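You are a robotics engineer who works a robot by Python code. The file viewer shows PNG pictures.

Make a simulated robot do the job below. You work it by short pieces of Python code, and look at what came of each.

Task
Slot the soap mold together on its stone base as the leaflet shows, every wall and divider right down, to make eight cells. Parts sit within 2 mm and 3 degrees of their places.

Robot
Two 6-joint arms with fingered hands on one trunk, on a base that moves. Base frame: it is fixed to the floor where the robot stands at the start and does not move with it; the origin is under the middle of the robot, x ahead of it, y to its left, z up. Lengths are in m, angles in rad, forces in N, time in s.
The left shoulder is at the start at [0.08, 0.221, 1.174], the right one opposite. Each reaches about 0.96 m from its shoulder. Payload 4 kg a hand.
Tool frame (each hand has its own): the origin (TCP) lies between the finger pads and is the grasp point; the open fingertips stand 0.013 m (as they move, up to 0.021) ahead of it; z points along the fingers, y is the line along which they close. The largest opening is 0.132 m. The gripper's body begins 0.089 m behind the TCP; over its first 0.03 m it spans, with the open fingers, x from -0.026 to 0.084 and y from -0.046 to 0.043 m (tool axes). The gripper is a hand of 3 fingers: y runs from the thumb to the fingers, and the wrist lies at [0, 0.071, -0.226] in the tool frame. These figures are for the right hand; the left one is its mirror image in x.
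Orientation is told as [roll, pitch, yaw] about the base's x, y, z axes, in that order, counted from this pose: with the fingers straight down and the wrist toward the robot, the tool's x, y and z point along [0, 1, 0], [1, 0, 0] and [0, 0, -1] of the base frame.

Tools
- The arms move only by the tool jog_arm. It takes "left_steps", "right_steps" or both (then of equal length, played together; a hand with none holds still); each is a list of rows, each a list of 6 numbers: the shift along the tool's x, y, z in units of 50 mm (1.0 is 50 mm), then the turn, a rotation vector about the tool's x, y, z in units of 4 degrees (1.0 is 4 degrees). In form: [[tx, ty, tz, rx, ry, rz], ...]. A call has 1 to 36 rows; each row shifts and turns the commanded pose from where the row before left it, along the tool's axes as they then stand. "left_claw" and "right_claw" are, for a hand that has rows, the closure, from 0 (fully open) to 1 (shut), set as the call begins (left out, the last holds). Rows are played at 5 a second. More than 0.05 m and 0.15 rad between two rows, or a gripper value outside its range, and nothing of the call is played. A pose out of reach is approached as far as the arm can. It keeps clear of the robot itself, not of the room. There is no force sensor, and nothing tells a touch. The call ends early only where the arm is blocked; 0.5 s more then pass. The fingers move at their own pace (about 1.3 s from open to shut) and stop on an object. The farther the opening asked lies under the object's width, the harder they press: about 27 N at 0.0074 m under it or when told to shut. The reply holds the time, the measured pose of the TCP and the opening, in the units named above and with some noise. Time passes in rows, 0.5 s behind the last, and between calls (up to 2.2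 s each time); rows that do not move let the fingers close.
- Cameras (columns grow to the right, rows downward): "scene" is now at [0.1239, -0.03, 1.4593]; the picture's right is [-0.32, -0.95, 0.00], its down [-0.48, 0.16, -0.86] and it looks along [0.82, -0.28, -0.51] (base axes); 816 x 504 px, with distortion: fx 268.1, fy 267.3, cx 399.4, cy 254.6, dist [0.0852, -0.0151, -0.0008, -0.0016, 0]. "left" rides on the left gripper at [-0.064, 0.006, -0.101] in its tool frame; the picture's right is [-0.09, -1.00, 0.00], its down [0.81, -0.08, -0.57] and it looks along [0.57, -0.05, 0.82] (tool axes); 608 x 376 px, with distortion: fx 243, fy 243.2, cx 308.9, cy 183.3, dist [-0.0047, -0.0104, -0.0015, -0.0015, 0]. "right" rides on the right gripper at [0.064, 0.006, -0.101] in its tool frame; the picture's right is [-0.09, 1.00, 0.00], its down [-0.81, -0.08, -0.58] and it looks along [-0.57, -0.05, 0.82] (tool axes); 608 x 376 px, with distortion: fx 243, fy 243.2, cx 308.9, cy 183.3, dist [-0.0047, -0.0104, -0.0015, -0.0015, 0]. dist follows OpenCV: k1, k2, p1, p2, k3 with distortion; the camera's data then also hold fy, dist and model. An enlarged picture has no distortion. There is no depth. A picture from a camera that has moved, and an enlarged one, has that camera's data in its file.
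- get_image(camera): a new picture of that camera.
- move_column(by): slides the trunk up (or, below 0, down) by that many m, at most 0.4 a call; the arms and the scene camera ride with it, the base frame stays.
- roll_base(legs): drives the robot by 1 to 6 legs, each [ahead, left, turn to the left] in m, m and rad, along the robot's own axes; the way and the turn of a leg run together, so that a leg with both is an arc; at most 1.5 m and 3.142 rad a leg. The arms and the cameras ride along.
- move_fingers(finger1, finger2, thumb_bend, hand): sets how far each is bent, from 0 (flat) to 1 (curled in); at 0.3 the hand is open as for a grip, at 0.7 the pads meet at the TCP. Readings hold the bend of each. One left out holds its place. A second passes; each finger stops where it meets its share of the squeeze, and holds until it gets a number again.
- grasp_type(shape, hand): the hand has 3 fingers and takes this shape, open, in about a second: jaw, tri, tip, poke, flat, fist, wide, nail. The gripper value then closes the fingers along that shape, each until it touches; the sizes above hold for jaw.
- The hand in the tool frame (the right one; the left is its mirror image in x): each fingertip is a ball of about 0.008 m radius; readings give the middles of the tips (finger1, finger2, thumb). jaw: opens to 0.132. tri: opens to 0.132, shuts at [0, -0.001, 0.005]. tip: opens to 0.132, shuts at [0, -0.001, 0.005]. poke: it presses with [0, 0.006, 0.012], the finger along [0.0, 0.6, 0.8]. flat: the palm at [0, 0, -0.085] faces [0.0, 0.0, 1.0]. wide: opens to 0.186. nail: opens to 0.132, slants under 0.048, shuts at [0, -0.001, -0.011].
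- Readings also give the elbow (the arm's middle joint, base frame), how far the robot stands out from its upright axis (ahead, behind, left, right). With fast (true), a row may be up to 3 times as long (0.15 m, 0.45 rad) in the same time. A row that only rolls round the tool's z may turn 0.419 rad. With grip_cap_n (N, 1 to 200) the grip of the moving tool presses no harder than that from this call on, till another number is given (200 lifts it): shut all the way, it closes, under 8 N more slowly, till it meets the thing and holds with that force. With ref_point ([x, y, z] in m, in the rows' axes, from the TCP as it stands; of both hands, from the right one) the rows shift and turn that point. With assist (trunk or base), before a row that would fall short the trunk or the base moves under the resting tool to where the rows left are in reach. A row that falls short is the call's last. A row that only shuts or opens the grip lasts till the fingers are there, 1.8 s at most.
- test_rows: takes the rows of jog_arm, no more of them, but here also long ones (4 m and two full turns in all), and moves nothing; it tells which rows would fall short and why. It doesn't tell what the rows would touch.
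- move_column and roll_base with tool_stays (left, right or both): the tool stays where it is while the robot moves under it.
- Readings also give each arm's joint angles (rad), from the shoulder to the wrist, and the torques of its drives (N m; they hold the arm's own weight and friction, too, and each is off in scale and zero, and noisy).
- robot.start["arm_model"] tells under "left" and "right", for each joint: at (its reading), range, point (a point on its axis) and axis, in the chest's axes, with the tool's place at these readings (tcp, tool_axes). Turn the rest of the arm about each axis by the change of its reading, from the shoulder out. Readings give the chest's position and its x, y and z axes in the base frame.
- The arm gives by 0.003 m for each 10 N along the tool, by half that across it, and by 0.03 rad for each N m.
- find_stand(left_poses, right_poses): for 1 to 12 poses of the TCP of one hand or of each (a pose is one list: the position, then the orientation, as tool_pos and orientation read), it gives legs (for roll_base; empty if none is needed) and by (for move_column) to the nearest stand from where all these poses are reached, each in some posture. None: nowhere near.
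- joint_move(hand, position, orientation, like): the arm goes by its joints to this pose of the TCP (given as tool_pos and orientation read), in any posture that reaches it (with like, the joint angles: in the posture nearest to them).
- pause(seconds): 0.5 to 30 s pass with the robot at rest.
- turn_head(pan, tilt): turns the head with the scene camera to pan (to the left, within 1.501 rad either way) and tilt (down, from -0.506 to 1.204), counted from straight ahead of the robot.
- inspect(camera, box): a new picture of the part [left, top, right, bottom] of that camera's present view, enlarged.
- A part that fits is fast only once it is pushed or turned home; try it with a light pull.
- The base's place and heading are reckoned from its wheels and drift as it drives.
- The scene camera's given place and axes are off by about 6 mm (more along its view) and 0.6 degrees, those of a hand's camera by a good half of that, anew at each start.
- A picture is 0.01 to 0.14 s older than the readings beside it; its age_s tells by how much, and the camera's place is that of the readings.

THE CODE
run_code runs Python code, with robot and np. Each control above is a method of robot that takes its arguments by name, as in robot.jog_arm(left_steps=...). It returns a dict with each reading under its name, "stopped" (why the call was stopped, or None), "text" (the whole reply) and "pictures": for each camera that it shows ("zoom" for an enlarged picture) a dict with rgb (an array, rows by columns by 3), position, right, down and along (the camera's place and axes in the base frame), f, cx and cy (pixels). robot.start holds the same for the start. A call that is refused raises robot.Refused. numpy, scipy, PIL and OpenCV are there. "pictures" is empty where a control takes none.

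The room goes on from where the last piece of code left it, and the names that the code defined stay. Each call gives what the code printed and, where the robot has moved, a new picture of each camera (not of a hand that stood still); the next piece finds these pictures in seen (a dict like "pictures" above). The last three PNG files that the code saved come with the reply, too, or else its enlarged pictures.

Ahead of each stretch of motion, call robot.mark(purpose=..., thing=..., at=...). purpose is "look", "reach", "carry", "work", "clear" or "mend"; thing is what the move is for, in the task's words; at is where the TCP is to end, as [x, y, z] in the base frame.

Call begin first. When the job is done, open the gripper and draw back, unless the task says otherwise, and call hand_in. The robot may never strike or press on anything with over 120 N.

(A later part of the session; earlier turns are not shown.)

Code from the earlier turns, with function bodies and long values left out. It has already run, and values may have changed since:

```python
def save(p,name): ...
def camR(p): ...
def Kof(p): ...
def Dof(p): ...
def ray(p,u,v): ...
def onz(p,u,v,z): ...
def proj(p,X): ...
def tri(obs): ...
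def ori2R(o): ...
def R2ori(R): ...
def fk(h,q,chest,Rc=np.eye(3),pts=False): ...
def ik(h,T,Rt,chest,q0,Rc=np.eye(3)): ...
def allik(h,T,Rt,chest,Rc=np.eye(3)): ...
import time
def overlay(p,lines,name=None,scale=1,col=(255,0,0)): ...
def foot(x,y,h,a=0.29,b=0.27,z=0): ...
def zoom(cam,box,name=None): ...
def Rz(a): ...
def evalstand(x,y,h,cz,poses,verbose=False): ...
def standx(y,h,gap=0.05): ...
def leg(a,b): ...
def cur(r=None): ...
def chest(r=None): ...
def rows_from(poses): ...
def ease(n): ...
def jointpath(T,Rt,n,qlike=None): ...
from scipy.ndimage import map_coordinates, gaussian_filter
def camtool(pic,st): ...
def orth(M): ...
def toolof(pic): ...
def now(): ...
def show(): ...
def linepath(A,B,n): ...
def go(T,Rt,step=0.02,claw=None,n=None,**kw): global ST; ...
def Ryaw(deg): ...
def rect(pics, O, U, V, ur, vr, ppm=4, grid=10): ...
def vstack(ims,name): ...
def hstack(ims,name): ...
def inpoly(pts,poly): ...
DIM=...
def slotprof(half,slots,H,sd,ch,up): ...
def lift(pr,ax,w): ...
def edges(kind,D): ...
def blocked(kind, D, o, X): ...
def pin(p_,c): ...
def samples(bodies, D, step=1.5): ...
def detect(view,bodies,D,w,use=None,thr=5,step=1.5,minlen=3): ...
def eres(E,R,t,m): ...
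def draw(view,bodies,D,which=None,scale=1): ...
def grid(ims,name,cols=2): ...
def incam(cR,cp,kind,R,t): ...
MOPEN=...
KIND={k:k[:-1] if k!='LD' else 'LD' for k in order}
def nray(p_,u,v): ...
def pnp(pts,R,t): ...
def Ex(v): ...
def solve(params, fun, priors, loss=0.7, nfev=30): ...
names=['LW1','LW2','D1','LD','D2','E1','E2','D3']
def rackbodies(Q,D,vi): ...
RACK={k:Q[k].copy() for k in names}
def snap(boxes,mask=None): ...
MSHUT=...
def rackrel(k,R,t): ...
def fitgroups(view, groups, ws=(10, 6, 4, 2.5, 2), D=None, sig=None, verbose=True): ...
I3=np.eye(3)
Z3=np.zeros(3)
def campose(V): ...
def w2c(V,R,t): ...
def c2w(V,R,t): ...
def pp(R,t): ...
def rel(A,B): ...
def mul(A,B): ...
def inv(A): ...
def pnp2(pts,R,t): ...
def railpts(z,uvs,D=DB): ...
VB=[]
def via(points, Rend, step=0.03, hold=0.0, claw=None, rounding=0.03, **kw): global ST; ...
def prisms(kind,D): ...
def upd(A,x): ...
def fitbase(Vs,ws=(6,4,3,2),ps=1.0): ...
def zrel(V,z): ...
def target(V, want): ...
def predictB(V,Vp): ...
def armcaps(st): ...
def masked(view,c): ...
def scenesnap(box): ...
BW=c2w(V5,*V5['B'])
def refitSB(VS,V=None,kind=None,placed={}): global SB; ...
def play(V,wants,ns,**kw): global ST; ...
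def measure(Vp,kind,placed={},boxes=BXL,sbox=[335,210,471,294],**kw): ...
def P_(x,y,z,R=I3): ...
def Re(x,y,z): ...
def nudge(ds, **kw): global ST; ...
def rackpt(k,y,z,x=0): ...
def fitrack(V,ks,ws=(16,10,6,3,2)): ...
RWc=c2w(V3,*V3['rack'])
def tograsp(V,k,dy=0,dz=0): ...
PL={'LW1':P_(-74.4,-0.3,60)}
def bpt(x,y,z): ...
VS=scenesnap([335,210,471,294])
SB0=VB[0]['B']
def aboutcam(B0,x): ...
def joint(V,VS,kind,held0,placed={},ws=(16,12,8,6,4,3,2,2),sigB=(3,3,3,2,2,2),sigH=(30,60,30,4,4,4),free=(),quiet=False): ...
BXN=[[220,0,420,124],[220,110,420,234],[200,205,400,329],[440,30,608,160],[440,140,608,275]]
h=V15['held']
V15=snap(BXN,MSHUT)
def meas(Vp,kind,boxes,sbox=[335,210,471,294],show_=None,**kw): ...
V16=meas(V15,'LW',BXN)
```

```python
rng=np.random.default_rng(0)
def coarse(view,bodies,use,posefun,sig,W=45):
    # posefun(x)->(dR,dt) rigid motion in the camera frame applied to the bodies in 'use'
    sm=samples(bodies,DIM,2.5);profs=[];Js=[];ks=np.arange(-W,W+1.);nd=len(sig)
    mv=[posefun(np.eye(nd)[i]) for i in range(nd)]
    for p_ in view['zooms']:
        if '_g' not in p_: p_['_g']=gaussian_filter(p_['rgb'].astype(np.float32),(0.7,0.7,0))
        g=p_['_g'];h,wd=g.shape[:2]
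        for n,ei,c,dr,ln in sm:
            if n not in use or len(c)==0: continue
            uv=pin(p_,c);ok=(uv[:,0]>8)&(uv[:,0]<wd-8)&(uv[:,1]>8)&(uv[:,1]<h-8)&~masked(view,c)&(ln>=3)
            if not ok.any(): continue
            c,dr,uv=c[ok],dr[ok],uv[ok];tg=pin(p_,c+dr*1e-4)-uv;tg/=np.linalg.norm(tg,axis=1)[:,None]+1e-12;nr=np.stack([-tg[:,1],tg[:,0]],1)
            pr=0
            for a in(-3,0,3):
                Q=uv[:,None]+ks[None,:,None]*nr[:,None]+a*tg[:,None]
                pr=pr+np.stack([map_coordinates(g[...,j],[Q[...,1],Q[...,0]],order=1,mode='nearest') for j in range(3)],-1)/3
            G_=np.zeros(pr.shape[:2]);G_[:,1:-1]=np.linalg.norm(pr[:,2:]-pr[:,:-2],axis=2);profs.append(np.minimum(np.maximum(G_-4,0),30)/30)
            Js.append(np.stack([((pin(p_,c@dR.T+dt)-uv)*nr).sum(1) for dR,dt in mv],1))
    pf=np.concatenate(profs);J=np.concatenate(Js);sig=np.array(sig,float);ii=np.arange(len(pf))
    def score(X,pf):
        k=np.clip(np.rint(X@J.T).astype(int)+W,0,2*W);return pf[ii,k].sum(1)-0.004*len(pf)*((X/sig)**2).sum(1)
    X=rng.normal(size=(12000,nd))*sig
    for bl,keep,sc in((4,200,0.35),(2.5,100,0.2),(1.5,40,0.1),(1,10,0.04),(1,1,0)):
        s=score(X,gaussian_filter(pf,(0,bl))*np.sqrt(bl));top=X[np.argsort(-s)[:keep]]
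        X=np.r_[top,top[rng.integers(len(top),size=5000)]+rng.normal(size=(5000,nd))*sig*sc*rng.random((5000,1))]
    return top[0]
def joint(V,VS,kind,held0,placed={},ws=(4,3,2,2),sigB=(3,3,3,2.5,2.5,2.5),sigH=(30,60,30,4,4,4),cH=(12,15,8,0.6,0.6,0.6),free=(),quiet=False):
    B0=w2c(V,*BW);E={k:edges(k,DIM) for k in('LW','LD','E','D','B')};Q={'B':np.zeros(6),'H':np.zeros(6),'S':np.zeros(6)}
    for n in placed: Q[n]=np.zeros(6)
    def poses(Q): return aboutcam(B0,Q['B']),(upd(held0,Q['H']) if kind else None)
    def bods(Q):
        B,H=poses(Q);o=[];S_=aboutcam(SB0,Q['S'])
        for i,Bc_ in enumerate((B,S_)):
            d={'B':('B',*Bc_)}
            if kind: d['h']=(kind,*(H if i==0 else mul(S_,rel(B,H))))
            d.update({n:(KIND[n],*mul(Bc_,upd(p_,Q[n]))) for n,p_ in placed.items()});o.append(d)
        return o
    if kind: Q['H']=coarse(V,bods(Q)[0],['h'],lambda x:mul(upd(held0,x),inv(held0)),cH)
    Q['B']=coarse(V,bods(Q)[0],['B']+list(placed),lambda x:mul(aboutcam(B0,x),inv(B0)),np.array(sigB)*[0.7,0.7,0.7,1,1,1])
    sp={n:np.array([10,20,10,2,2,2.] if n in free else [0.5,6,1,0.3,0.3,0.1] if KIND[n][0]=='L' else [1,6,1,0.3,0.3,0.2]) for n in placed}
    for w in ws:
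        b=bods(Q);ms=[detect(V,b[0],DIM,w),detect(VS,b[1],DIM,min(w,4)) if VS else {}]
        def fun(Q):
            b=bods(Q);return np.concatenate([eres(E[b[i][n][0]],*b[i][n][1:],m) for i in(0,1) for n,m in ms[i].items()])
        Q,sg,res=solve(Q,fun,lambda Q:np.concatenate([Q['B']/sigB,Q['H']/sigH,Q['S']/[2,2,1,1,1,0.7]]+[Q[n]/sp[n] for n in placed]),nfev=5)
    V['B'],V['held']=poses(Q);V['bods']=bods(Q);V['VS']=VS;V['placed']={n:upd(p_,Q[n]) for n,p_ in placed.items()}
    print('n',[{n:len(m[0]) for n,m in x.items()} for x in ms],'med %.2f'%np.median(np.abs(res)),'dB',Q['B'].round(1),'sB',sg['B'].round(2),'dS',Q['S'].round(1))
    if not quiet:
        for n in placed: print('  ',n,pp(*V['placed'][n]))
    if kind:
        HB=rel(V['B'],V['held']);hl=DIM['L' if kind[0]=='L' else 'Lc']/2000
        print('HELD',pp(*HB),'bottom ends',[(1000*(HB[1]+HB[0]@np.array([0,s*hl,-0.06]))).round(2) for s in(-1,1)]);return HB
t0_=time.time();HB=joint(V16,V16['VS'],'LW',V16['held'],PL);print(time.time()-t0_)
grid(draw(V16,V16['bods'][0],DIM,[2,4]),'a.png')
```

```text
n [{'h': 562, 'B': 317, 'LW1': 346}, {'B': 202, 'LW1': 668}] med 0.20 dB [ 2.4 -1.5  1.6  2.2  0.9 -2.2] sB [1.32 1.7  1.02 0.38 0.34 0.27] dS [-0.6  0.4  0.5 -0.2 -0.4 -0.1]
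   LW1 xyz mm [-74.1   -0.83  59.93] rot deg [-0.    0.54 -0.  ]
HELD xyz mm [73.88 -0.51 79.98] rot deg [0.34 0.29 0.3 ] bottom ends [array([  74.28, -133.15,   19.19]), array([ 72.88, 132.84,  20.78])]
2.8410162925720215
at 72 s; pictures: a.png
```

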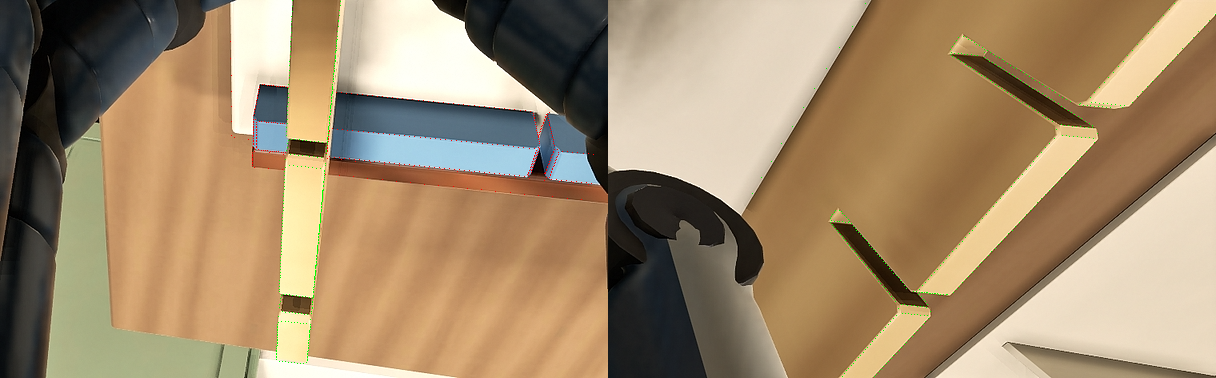

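```python
pic=play(V16,[P_(74.4,-0.3,78),P_(74.4,-0.3,69)],[2,3])
V17=meas(V16,'LW',BXN,show_=[2,4])
```

```text
t 73.4 stop None cam-tool [0.9334 0.1294 0.9666] [-0.18 -4.33  9.41] | read [0.9325, 0.1292, 0.9682] [-0.06 -4.24  9.57] gap 0.0063 q [-0.274, 0.794, 0.0, 1.016, -0.616, -1.667, -1.847] tq [0.36, 21.87, -0.34, 7.11, -0.58, -0.26, -0.13]
n [{'h': 582, 'B': 337, 'LW1': 251}, {'B': 192, 'LW1': 710}] med 0.21 dB [ 3.1 -0.8  0.2  2.3  1.5 -2.3] sB [1.47 1.82 1.04 0.4  0.33 0.31] dS [-0.8  0.5  0.6 -0.3 -0.4 -0.2]
   LW1 xyz mm [-74.15  -0.74  59.94] rot deg [-0.    0.49  0.01]
HELD xyz mm [74.86  0.56 69.73] rot deg [-1.6  -0.11 -0.01] bottom ends [array([  74.96, -134.07,   13.48]), array([ 75.01, 131.83,   6.03])]
slip xyz mm [-0.07  0.33 -0.1 ] rot deg [-1.4  -0.08  0.16]
at 73 s; pictures: scene, left, a.png
```

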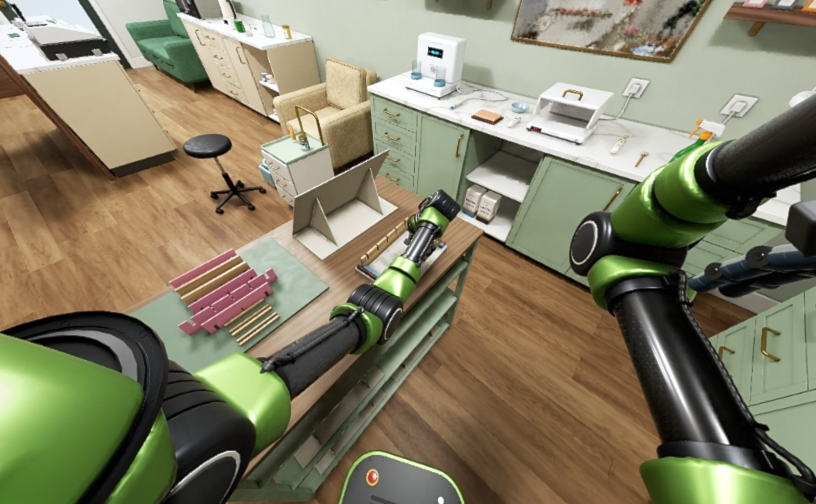

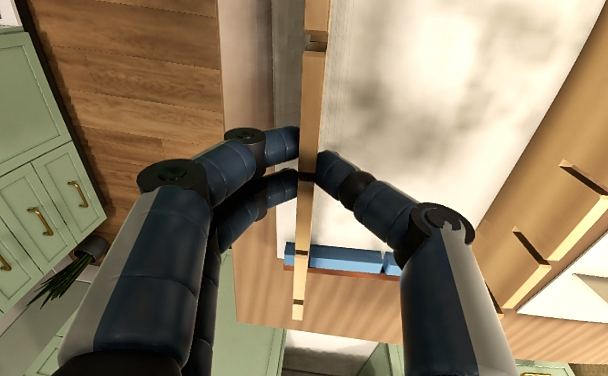

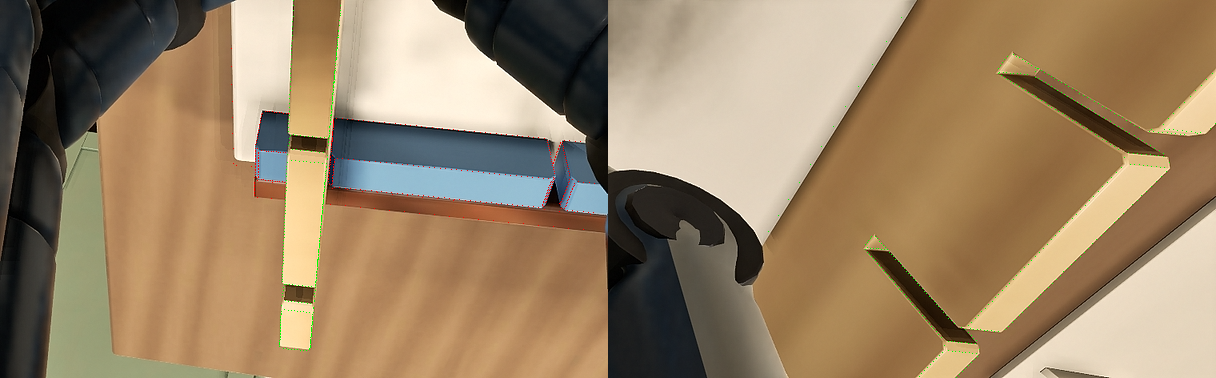

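```python
pic=nudge([(-0.2,0.8,0.3),(-0.2,0.8,0),(0,0,0),(0,0,-1.5),(0,0,-1.5)])
V18=meas(V17,'LW',BXN,show_=[2,4],cH=(25,10,6,0.6,0.6,0.6))
```

```text
t 74.7 stop None cam-tool [0.9319 0.1304 0.9649] [-0.2  -4.42  9.49] | read [0.9323, 0.1313, 0.9658] [-0.06 -4.24  9.57] gap 0.0063 q [-0.274, 0.799, 0.0, 0.998, -0.616, -1.656, -1.84] tq [-0.72, 23.31, -0.45, 8.21, -0.41, 0.94, 0.39]
n [{'h': 581, 'B': 335, 'LW1': 241}, {'B': 178, 'LW1': 711}] med 0.21 dB [ 3.2 -1.2  1.5  1.5  2.2 -2.2] sB [1.49 1.82 1.06 0.4  0.33 0.31] dS [-0.6  0.2  0.4 -0.3  0.1 -0.3]
   LW1 xyz mm [-74.12  -0.75  59.93] rot deg [-0.    0.49  0.01]
HELD xyz mm [74.31  0.69 67.92] rot deg [-0.6  -0.11  0.04] bottom ends [array([  74.5 , -132.93,    9.31]), array([ 74.34, 133.06,   6.54])]
slip xyz mm [-0.11 -0.43  0.08] rot deg [1.03 0.07 0.04]
at 75 s; pictures: scene, a.png
```

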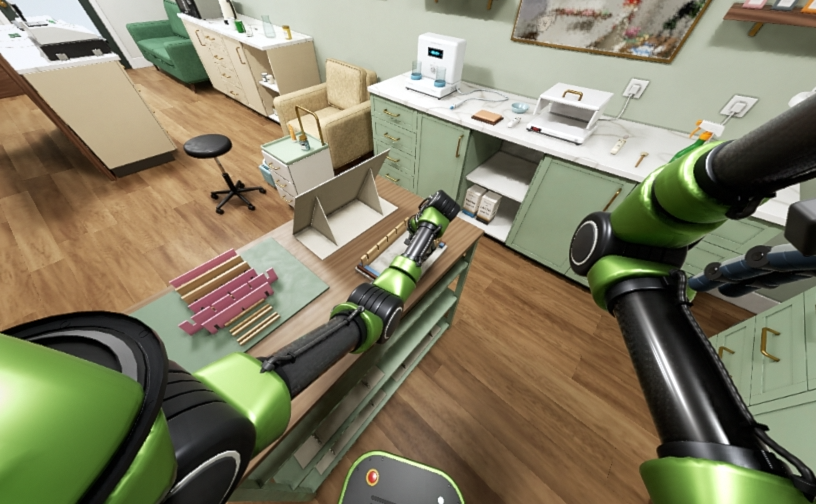

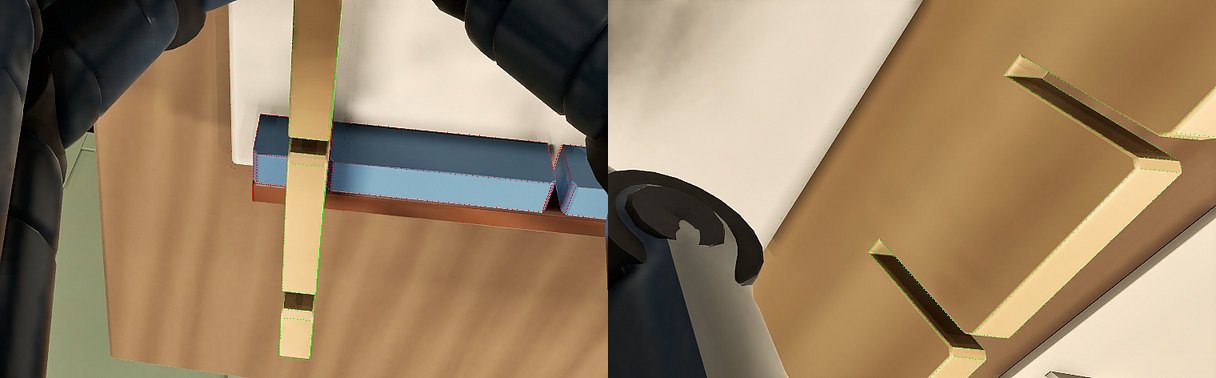

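```python
robot.mark(purpose='work',thing='second long wall',at=(now()[0]-[0,0,0.009]).tolist())
pic=nudge([(0,-0.7,-1.5),(0,-0.4,-2.5),(0,0,-2.5),(0,0,-2.5)])
V19=meas(V18,'LW',BXN,show_=[2,4],cH=(25,10,6,0.6,0.6,0.6))
```

```text
t 75.8 stop None cam-tool [0.9335 0.1304 0.9576] [-0.17 -4.44  9.36] | read [0.9317, 0.13, 0.9581] [-0.06 -4.24  9.57] gap 0.006 q [-0.274, 0.794, 0.0, 0.984, -0.614, -1.641, -1.829] tq [-0.22, 21.63, -0.44, 7.73, -0.3, 0.81, 0.36]
n [{'h': 542, 'B': 317, 'LW1': 151}, {'B': 164, 'LW1': 728}] med 0.17 dB [-0.1 -0.  -0.6  3.2  2.2 -0.2] sB [1.63 1.76 1.05 0.38 0.33 0.35] dS [-1.1  0.4  0.4 -0.3 -0.  -0.3]
   LW1 xyz mm [-74.26  -0.64  59.99] rot deg [0.   0.29 0.02]
HELD xyz mm [73.63  0.38 59.01] rot deg [-0.11  0.11  0.06] bottom ends [array([  73.66, -132.74,   -0.74]), array([ 73.38, 133.26,  -1.25])]
slip xyz mm [-0.51 -0.17  0.16] rot deg [0.28 0.31 0.03]
at 76 s; pictures: scene, left, a.png
```

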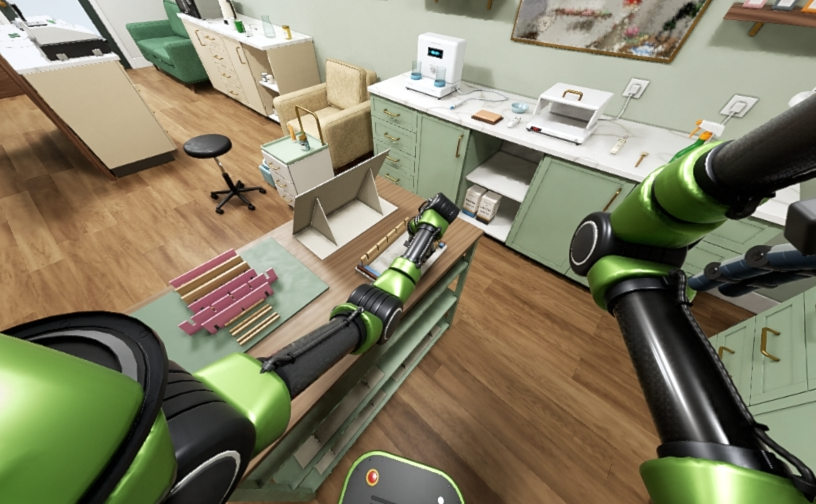

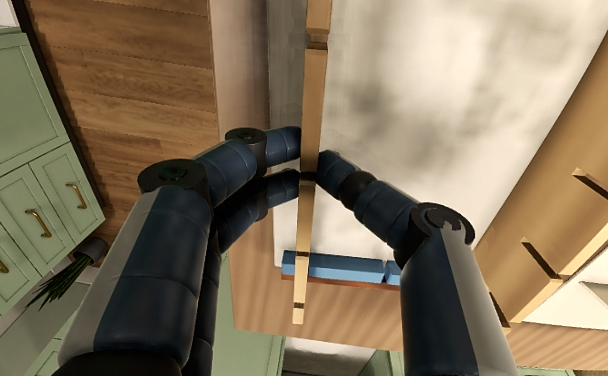

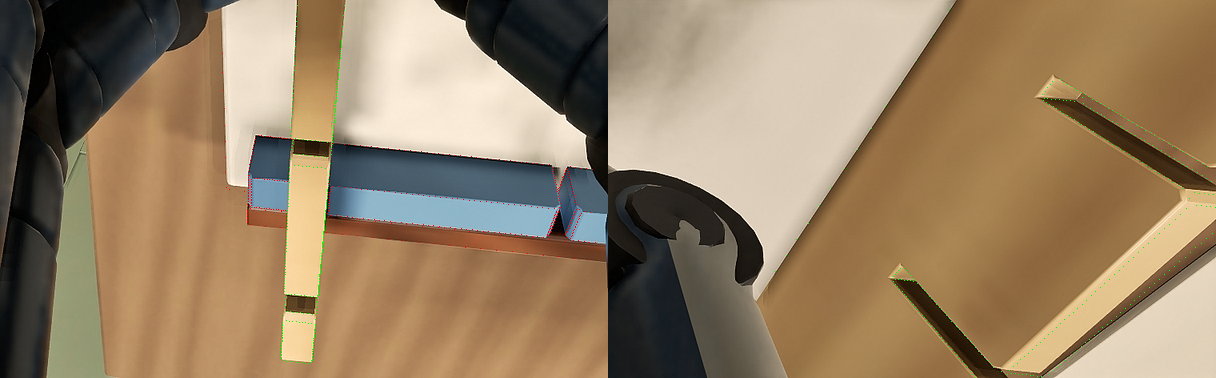

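```python
BW5=BW;BW=c2w(V18,*V18['B'])
joint(V19,V19['VS'],'LW',V19['held'],PL)
pic=nudge([(-0.4,-0.7,0)])
robot.mark(purpose='clear',thing='second long wall',at=(now()[0]+[0,0,0.06]).tolist())
ST=robot.jog_arm(left_steps=[[0]*6],left_claw=0.83);pic=show()
T,Rt=now();hov=rackpt('LD',2,25,-1)
print(via([T+[-0.004,0,0.06],hov+[0,0,0.04],hov,hov-[0,0,0.035],hov+[0,0,0.03]],Ryaw(7.06),hold=0.04,step=0.035,test=True)[0])
robot.mark(purpose='reach',thing='long divider',at=rackpt('LD',0,-10).tolist())
pic=via([T+[-0.004,0,0.06],hov+[0,0,0.04],hov],Ryaw(7.06),hold=0.04,step=0.035)
BXR=[[220,0,420,124],[220,110,420,234],[220,220,420,344],[400,0,600,124],[60,0,260,124]]
V20=snap(BXR,MOPEN)
def fitrack(V,ks,ws=(4,3,2,2)):
    B0=w2c(V,*RWc);mem={k:rackrel(k,I3,Z3) for k in ks}
    x=coarse(V,{k:(v[0],*mul(B0,v[1:])) for k,v in mem.items()},ks,lambda x:mul(aboutcam(B0,x),inv(B0)),[2,2,2,2.5,2.5,2.5])
    g,b=fitgroups(V,{'rack':(*aboutcam(B0,x),mem)},ws=ws,sig={'rack':[5,5,5,3,3,3]});V['rack']=g['rack']
    print('rack world',pp(*c2w(V,*g['rack'])),'cam in rack',(inv(g['rack'])[1]*1000).round(2));return b
b=fitrack(V20,names[2:7])
VS=scenesnap([335,213,485,306]);save(VS['full'],'b.png')
grid(draw(V20,b,DIM,[1,2]),'a.png')
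```

```text
n [{'h': 559, 'B': 311, 'LW1': 195}, {'B': 162, 'LW1': 729}] med 0.19 dB [ 2.2  0.3 -0.4  1.9 -0.3  0.7] sB [1.55 1.8  1.06 0.39 0.33 0.32] dS [-1.   0.4  0.4 -0.3 -0.1 -0.3]
   LW1 xyz mm [-74.19  -0.7   59.96] rot deg [0.   0.39 0.02]
HELD xyz mm [73.47  0.18 60.01] rot deg [-0.42  0.15 -0.04] bottom ends [array([  73.21, -133.26,    1.  ]), array([ 73.4 , 132.74,  -0.97])]
t 76.3 stop None cam-tool [0.9335 0.1302 0.9576] [-0.09 -4.42  9.36] | read [0.9318, 0.1299, 0.9582] [ 0.06 -4.24  9.57] gap 0.006 q [-0.274, 0.792, 0.0, 0.986, -0.614, -1.639, -1.829] tq [0.33, 21.17, -0.45, 7.48, -0.32, 0.32, 0.11]
t 77.6 stop None cam-tool [0.9317 0.1291 0.9562] [-0.08 -4.4   9.41] | read [0.9317, 0.129, 0.9539] [-0.06 -4.24  9.57] gap 0.0218 q [-0.274, 0.791, 0.0, 0.986, -0.616, -1.637, -1.827] tq [0.24, 22.36, -0.43, 8.0, -0.43, 0.0, -0.03]
every row is in reach
left fingertips at the last pose, as now bent (base frame): [[0.688, -0.419, 1.007], [0.685, -0.396, 1.007], [0.647, -0.413, 1.008]]
t 82.9 stop None cam-tool [ 0.6676 -0.4095  0.9823] [ 0.31 -0.11  7.22] | read [0.6675, -0.4094, 0.9818] [0.29 0.11 7.45] gap 0.0218 q [0.829, 0.325, 0.0, 1.841, -0.162, -1.482, -2.922] tq [-0.47, 15.35, -0.49, 7.48, -0.19, 0.41, 0.04]
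fit n {'D1': 163, 'D2': 315, 'LD': 542, 'E1': 164, 'E2': 45} med 0.34 {'rack': array([1.18, 0.82, 0.31, 0.02, 0.08, 0.16])}
rack world xyz mm [ 788.93 -394.46  959.51] rot deg [0.32 0.01 7.01] cam in rack [-115.87  -63.6   123.22]
at 83 s; pictures: scene, left, b.png, a.png
```

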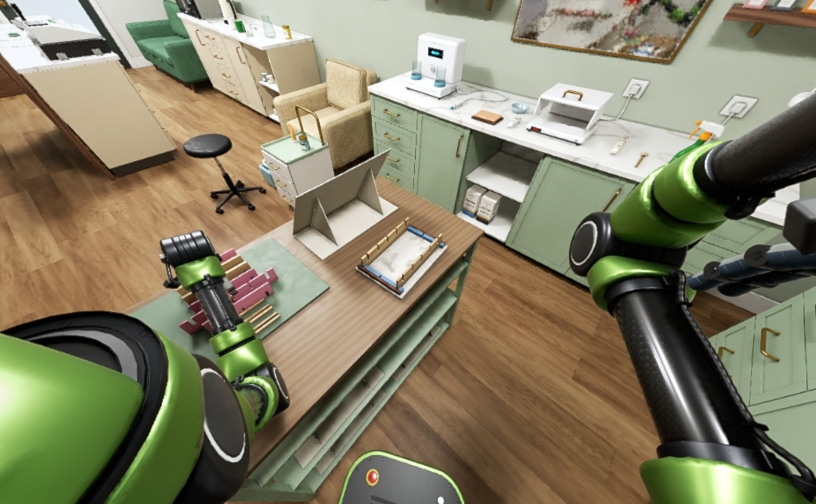

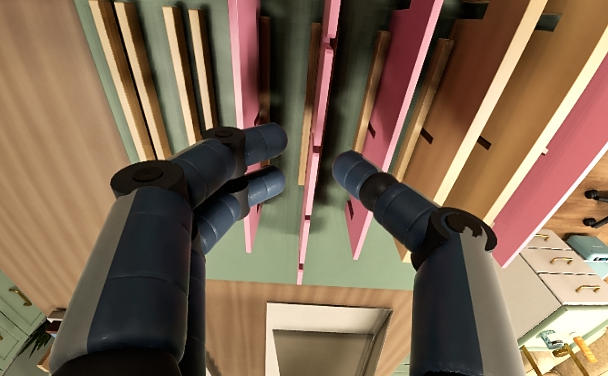

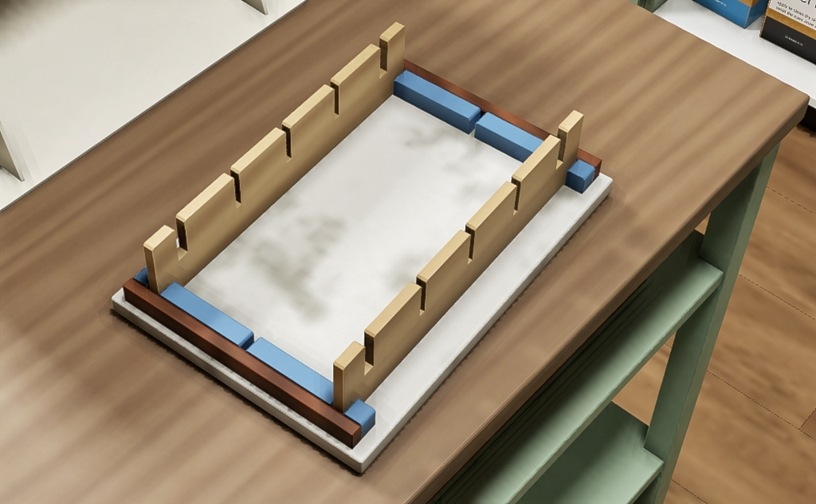

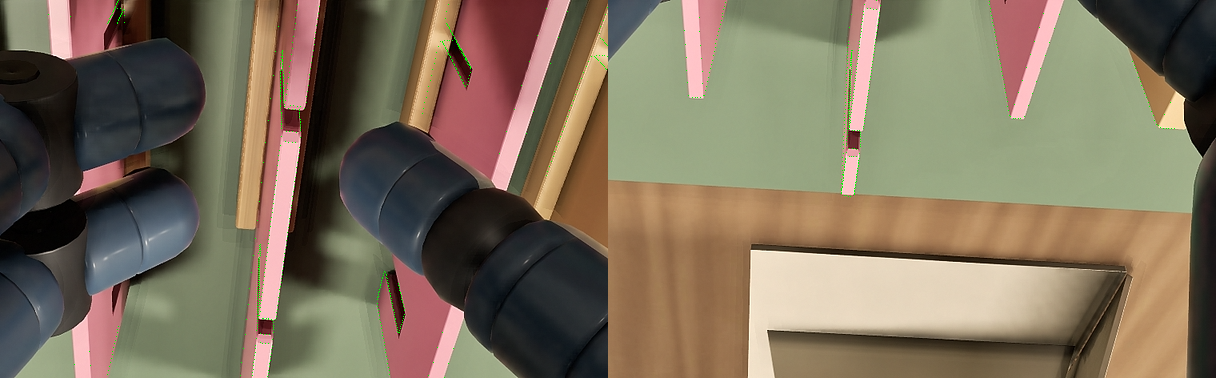

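```python
def checkscene(VS,items):
    gs={'B':(*SB0,{'B':('B',I3,Z3)})};sg={'B':[1,1,1,1,1,1]}
    for n,p_ in items.items(): gs[n]=(*mul(SB0,p_),{n:(KIND[n],I3,Z3)});sg[n]=[10,10,5,1,1,2]
    g,b=fitgroups(VS,gs,ws=(4,3,2,2),sig=sg,verbose=False)
    print('base vs first',pp(*rel(SB0,g['B'])))
    for n in items: print(n,pp(*rel(g['B'],g[n])))
    return b
PL['LW2']=P_(74.3,0,60)
b=checkscene(VS,PL)
T2,R2=tograsp(V20,'LD');print(T2)
pic=go(T2,R2,step=0.012)
V21=snap(BXR,MOPEN);b=fitrack(V21,names[2:7])
ST=robot.jog_arm(left_steps=[[0]*6],left_claw=1.0);pic=show();print(ST['left_fingertips'])
V22=snap(BXR,MSHUT)
h0=mul(V21['rack'],P_(RACK['LD'][0],0,0))
g,b=fitgroups(V22,{'rack':(*V21['rack'],{k:rackrel(k,I3,Z3) for k in ('D1','D2','E1')}),'held':(*h0,{'h':('LD',I3,Z3)})},sig={'held':[10,20,10,3,2,1]});V22.update(g)
print('held rel rack',pp(*rel(g['rack'],g['held'])))
grid(draw(V22,b,DIM,[0,1]),'a.png')
```

```text
base vs first xyz mm [0.19 0.01 0.08] rot deg [-0.    0.01  0.  ]
LW1 xyz mm [-74.26  -0.65  59.07] rot deg [0.   0.19 0.03]
LW2 xyz mm [74.5  -0.   59.17] rot deg [-0.01  0.27  0.04]
[ 0.6621 -0.4079  0.9501]
t 84.1 stop None cam-tool [ 0.6615 -0.4072  0.952 ] [-0.05  0.    6.9 ] | read [0.661, -0.408, 0.9501] [0.   0.06 6.99] gap 0.0218 q [0.824, 0.305, 0.0, 1.77, -0.168, -1.393, -2.911] tq [0.39, 14.79, -0.47, 7.33, -0.08, 0.38, 0.06]
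fit n {'D1': 137, 'D2': 238, 'LD': 517, 'E1': 105, 'E2': 4} med 0.37 {'rack': array([1.12, 0.82, 0.29, 0.02, 0.08, 0.15])}
rack world xyz mm [ 788.64 -394.68  959.59] rot deg [0.28 0.21 7.12] cam in rack [-121.91  -59.85   92.75]
t 85.5 stop None cam-tool [ 0.6614 -0.4073  0.952 ] [-0.03 -0.02  6.89] | read [0.6609, -0.408, 0.95] [0.   0.06 6.99] gap 0.0 q [0.824, 0.305, 0.0, 1.77, -0.168, -1.393, -2.911] tq [0.39, 14.68, -0.54, 7.85, -0.14, 0.59, -0.03]
[[-0.0118, 0.0094, 0.0048], [0.0121, 0.0084, 0.0053], [-0.0004, -0.0056, 0.0035]]
fit n {'D2': 240, 'h': 523, 'D1': 117, 'E1': 81} med 0.26 {'rack': array([1.74, 1.22, 0.66, 0.07, 0.18, 0.2 ]), 'held': array([2.88, 1.32, 0.35, 0.02, 0.11, 0.25])}
held rel rack xyz mm [-126.64   -0.42   -0.34] rot deg [ 0.26  1.33 -0.11]
at 85 s; pictures: scene, left, a.png
```

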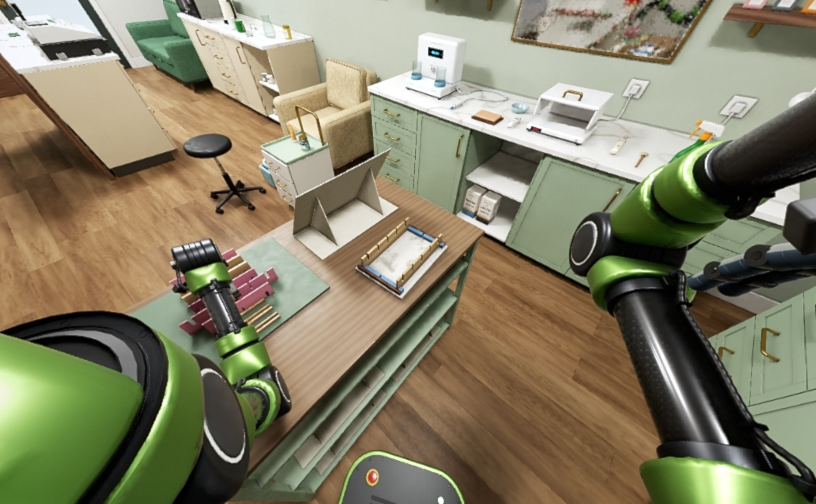

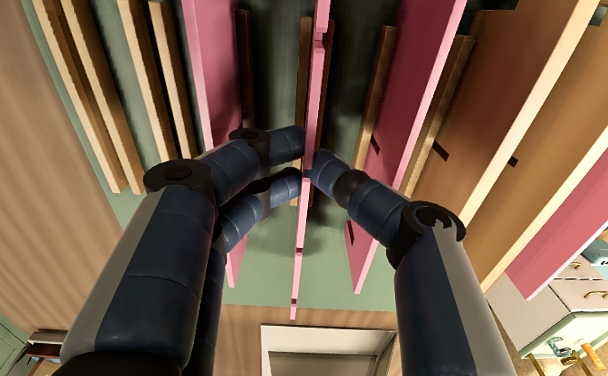

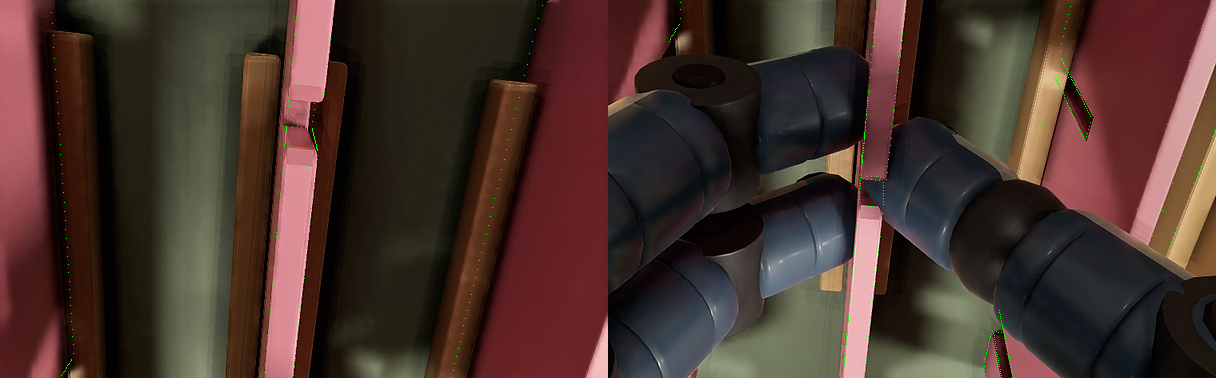

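```python
PL={'LW1':P_(-74.3,-0.65,59.6),'LW2':P_(74.4,0,59.6)}
T,Rt=now()
robot.mark(purpose='carry',thing='long divider',at=bpt(0,0,50).tolist())
pic=go(T+[0,0,0.07],Rt,step=0.014)
V23=snap(BXR[:3],MSHUT)
def fitheld(V,kind,h0,cH=(20,70,25,1,1,1)):
    x=coarse(V,{'h':(kind,*h0)},['h'],lambda x:mul(upd(h0,x),inv(h0)),cH,W=70)
    g,b=fitgroups(V,{'held':(*upd(h0,x),{'h':(kind,I3,Z3)})},ws=(5,3,2,2),sig={'held':[30,80,30,3,3,3]});V['held']=g['held'];return b
b=fitheld(V23,'LD',V22['held']);print(pp(*rel(V22['held'],V23['held'])),ST['left_fingertips'])
grid(draw(V23,b,DIM,[0,2]),'a.png')
```

```text
t 87.0 stop None cam-tool [ 0.6627 -0.4075  1.0207] [-0.06  0.08  6.87] | read [0.6605, -0.4092, 1.0208] [0.   0.06 7.1 ] gap 0.0 q [0.824, 0.389, 0.0, 1.873, -0.164, -1.576, -2.941] tq [-0.28, 16.17, -0.42, 7.26, -0.13, 0.43, -0.03]
fit n {'h': 527} med 0.26 {'held': array([2.96, 1.32, 0.36, 0.02, 0.12, 0.27])}
xyz mm [ 0.24 -0.03  0.47] rot deg [-1.03 -0.72  0.86] [[-0.012, 0.008, 0.0051], [0.0121, 0.0084, 0.0053], [-0.0004, -0.0056, 0.0035]]
at 87 s; pictures: scene, left, a.png
```

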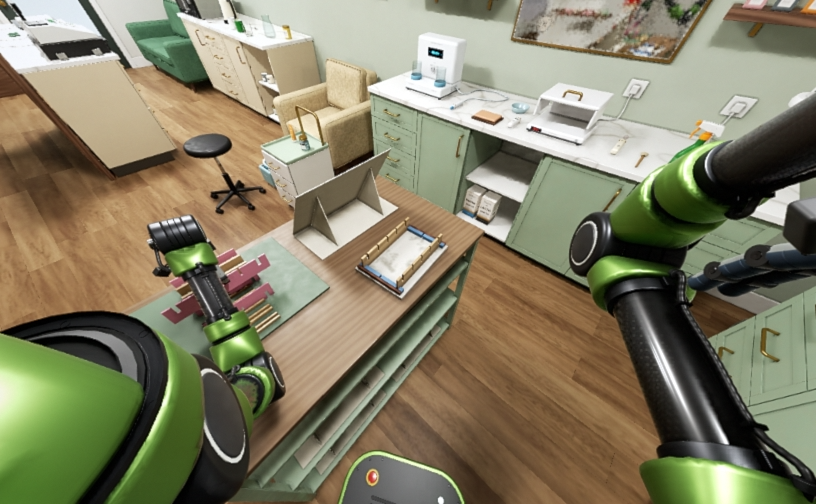

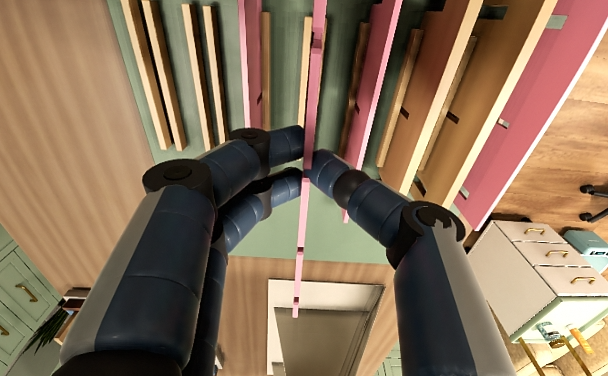

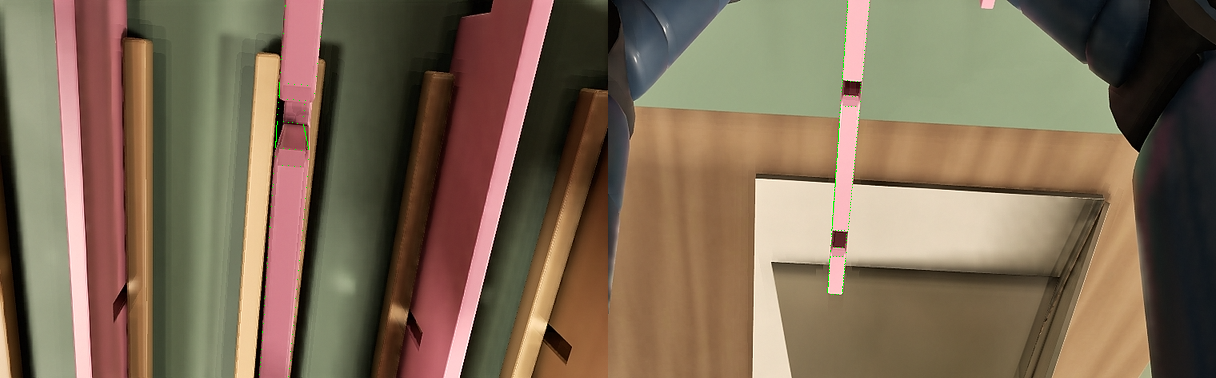

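```python
V23['B']=w2c(V23,*BW);T2,R2=target(V23,P_(0,-0.3,95));print(T2,np.degrees(R2ori(R2)))
pts=[np.array([0.80,-0.29,1.04]),bpt(0,-40,130),T2]
print(via(pts,R2,step=0.025,test=True)[0])
pic=via(pts,R2,step=0.025,rounding=0.05)
BXM=[[220,0,420,124],[220,110,420,234],[200,205,400,329],[380,0,600,136],[20,0,240,136],[360,100,540,212]]
V24=meas(V23,'LD',BXM,show_=[2,3,4,5],cH=(20,25,10,0.6,0.6,0.6))
```

```text
[0.8583 0.1151 0.9934] [ 1.3836 -0.9843 10.2105]
every row is in reach
left fingertips at the last pose, as now bent (base frame): [[0.866, 0.105, 0.987], [0.861, 0.129, 0.987], [0.85, 0.114, 0.988]]
t 93.3 stop None cam-tool [0.8564 0.1153 0.9927] [ 1.05 -1.1  10.08] | read [0.8556, 0.1143, 0.9911] [ 1.15 -1.09 10.31] gap 0.0 q [-0.173, 0.836, 0.0, 0.997, -0.649, -1.6, -1.92] tq [0.21, 23.52, -0.49, 7.52, -0.46, 0.26, 0.07]
n [{'h': 543, 'B': 379, 'LW1': 474, 'LW2': 211}, {'B': 328, 'LW2': 400}] med 0.24 dB [-1.   2.9 -1.4  0.2  0.9  2.3] sB [1.01 1.41 0.79 0.32 0.26 0.19] dS [-0.1  0.2  0.5 -0.1 -0.5 -0.1]
   LW1 xyz mm [-74.26  -0.81  59.57] rot deg [-0.01  0.31 -0.03]
   LW2 xyz mm [74.48 -0.1  59.6 ] rot deg [-0.    0.01  0.01]
HELD xyz mm [-2.18 -0.19 91.89] rot deg [-0.81 -0.09 -0.15] bottom ends [array([  -2.43, -134.02,   33.77]), array([ -1.74, 131.96,  30.03])]
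slip xyz mm [-0.3   0.2  -0.09] rot deg [-0.52  0.18 -0.09]
at 93 s; pictures: scene, left, a.png
```

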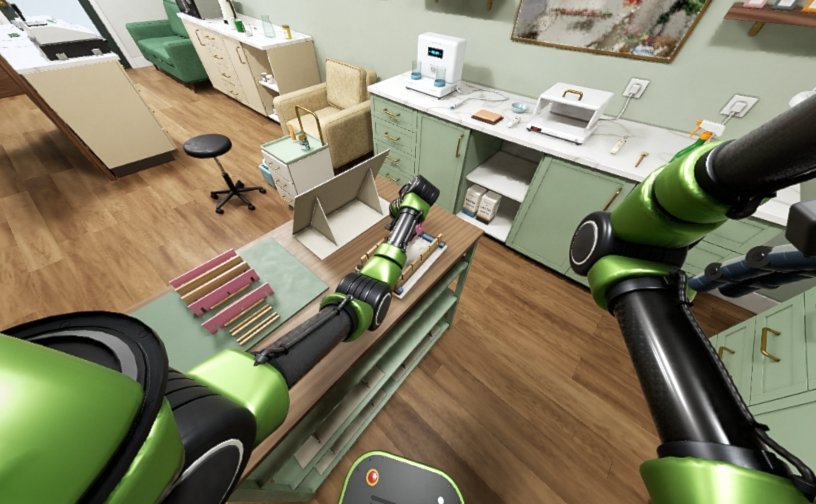

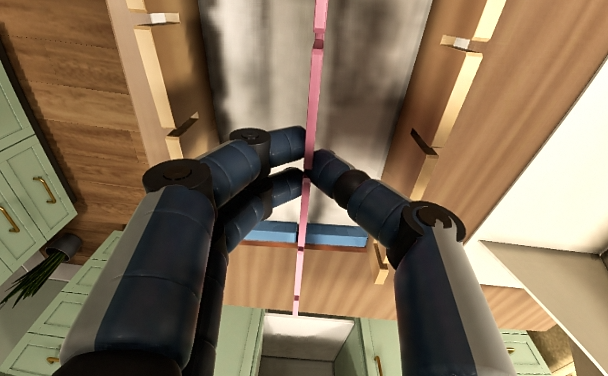

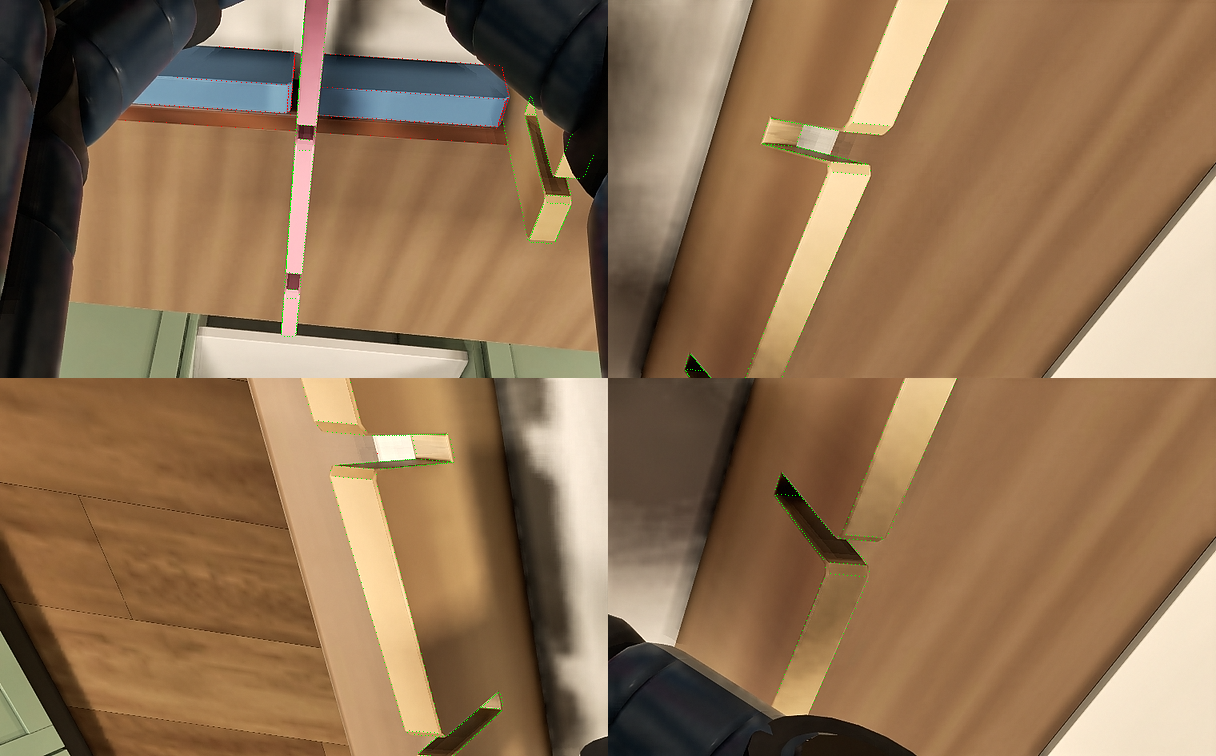

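```python
PL={'LW1':P_(-74.3,-0.8,59.6),'LW2':P_(74.45,-0.1,59.6)}
pic=play(V24,[P_(0,-0.45,84),P_(0,-0.45,78.5)],[2,2])
V25=meas(V24,'LD',BXM,show_=[0,2],cH=(15,20,8,0.6,0.6,0.6),quiet=True)
```

```text
t 94.5 stop None cam-tool [0.8579 0.1155 0.979 ] [ 1.81 -0.99 10.59] | read [0.8569, 0.115, 0.9786] [ 2.01 -0.92 10.71] gap 0.0 q [-0.175, 0.817, 0.0, 0.993, -0.649, -1.576, -1.888] tq [0.06, 22.48, -0.45, 7.6, -0.47, 0.25, 0.05]
n [{'h': 541, 'B': 365, 'LW1': 408, 'LW2': 184}, {'B': 294, 'LW2': 409}] med 0.21 dB [-2.9  1.5 -1.1  0.4  0.6  1.8] sB [0.95 1.36 0.81 0.3  0.24 0.18] dS [-0.1  0.2  0.4 -0.1 -0.4 -0.1]
HELD xyz mm [-0.89 -0.09 78.79] rot deg [0.07 0.08 0.37] bottom ends [array([  -0.11, -133.01,   18.63]), array([ -1.84, 132.98,  18.95])]
slip xyz mm [ 0.01 -0.02  0.03] rot deg [-0.    0.    0.01]
at 94 s; pictures: scene, left, a.png
```

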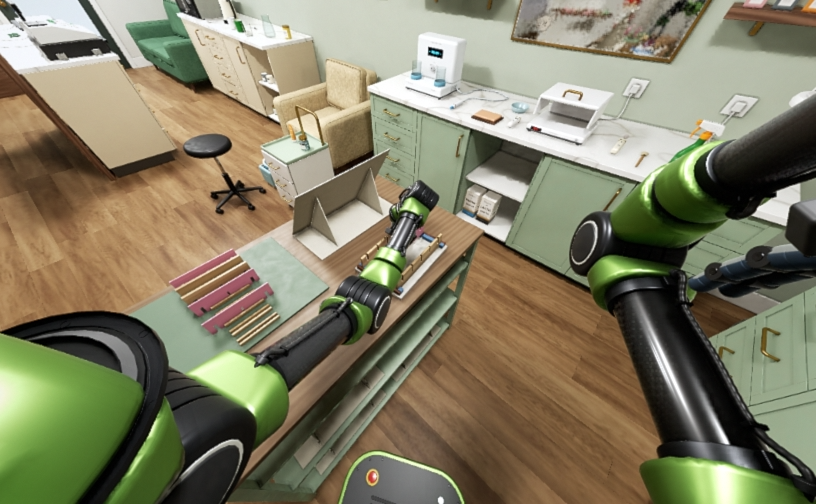

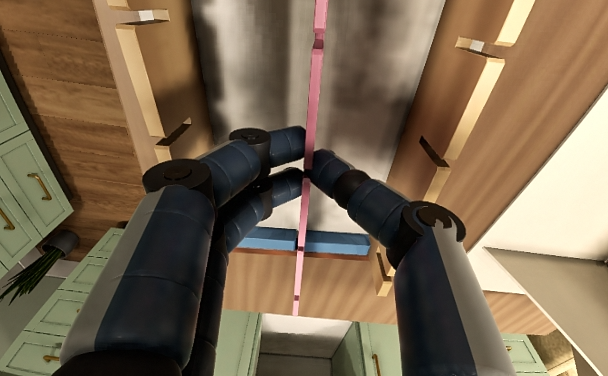

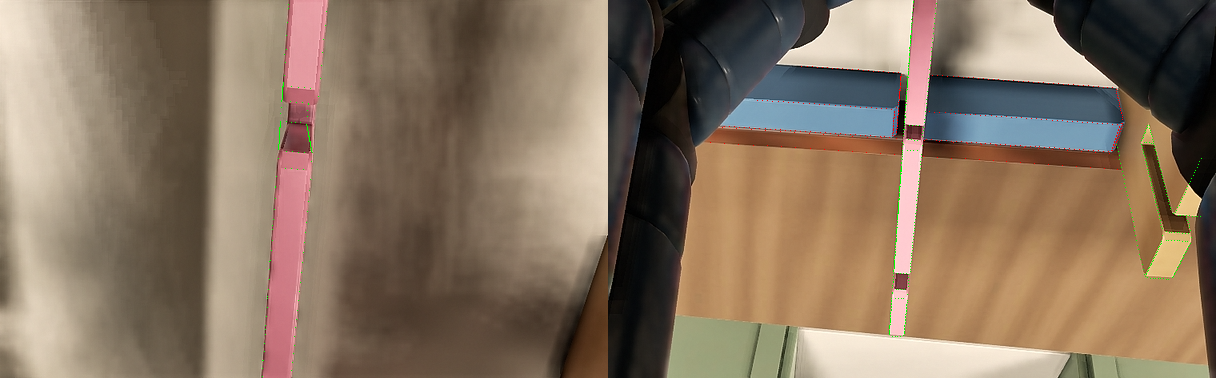

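```python
pic=play(V25,[P_(0,-0.35,76.8,Re(0,0,0.05))],[2])
V26=meas(V25,'LD',BXM,show_=[2],cH=(15,20,8,0.6,0.6,0.6),quiet=True)
```

```text
t 95.1 stop None cam-tool [0.8587 0.1156 0.9771] [ 1.78 -1.06 10.16] | read [0.8588, 0.1151, 0.9764] [ 1.89 -0.97 10.2 ] gap 0.0 q [-0.178, 0.813, 0.0, 0.997, -0.649, -1.573, -1.894] tq [-0.4, 22.49, -0.45, 8.09, -0.39, 0.23, 0.0]
n [{'h': 542, 'B': 335, 'LW1': 401, 'LW2': 178}, {'B': 284, 'LW2': 409}] med 0.22 dB [-2.7  0.8 -1.9 -0.4  0.9  1.5] sB [0.96 1.35 0.87 0.3  0.24 0.18] dS [-0.2  0.3  0.4 -0.1 -0.4 -0.1]
HELD xyz mm [ 0.56 -0.52 77.36] rot deg [-0.06  0.06 -0.  ] bottom ends [array([   0.49, -133.58,   17.49]), array([  0.49, 132.42,  17.22])]
slip xyz mm [ 0.01 -0.02  0.06] rot deg [-0.08  0.01  0.01]
at 95 s; pictures: scene, a.png
```

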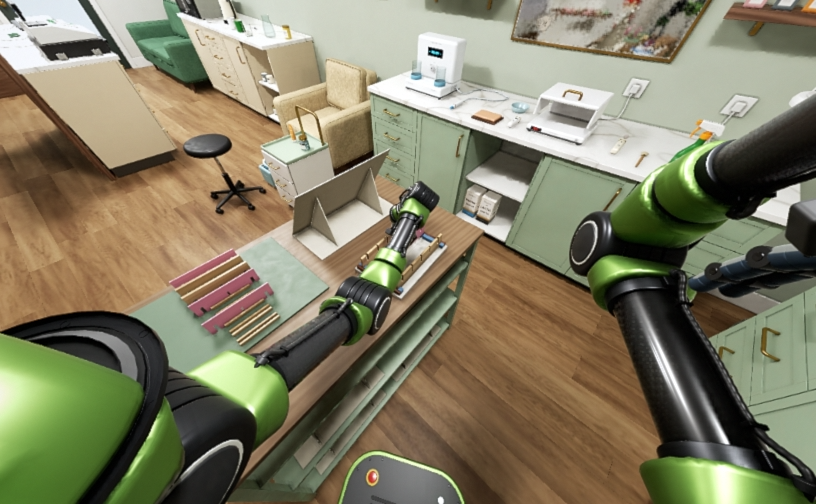

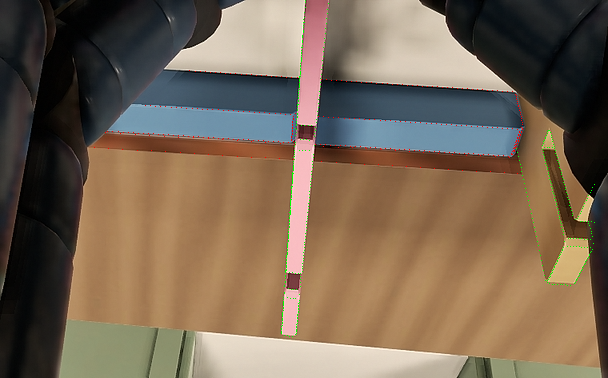

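```python
pic=nudge([(-0.25,0.2,-1.2),(0,0,-2),(0,0,-2),(0,0,-2.3)])
V27=meas(V26,'LD',BXM,show_=[2],cH=(25,20,8,0.6,0.6,0.6),quiet=True)
```

```text
t 96.3 stop None cam-tool [0.8592 0.1149 0.97  ] [ 2.01 -1.06 10.11] | read [0.8589, 0.1144, 0.9698] [ 1.95 -0.92 10.2 ] gap 0.0 q [-0.176, 0.813, 0.0, 0.976, -0.648, -1.555, -1.881] tq [0.36, 22.26, -0.51, 7.61, -0.37, 0.65, 0.2]
n [{'h': 331, 'B': 332, 'LW1': 377, 'LW2': 165}, {'B': 275, 'LW2': 411}] med 0.22 dB [-0.6  1.2 -0.4  0.  -0.6  0.7] sB [0.94 1.33 0.84 0.29 0.23 0.18] dS [-0.1  0.2  0.4 -0.1 -0.3 -0.1]
HELD xyz mm [ 0.5  -0.21 70.57] rot deg [1.53 1.04 0.24] bottom ends [array([  -0.1 , -131.56,    7.05]), array([ -1.09, 134.34,  14.15])]
slip xyz mm [-0.08 -0.02 -0.32] rot deg [1.48 1.02 0.37]
at 96 s; pictures: scene, left, a.png
```

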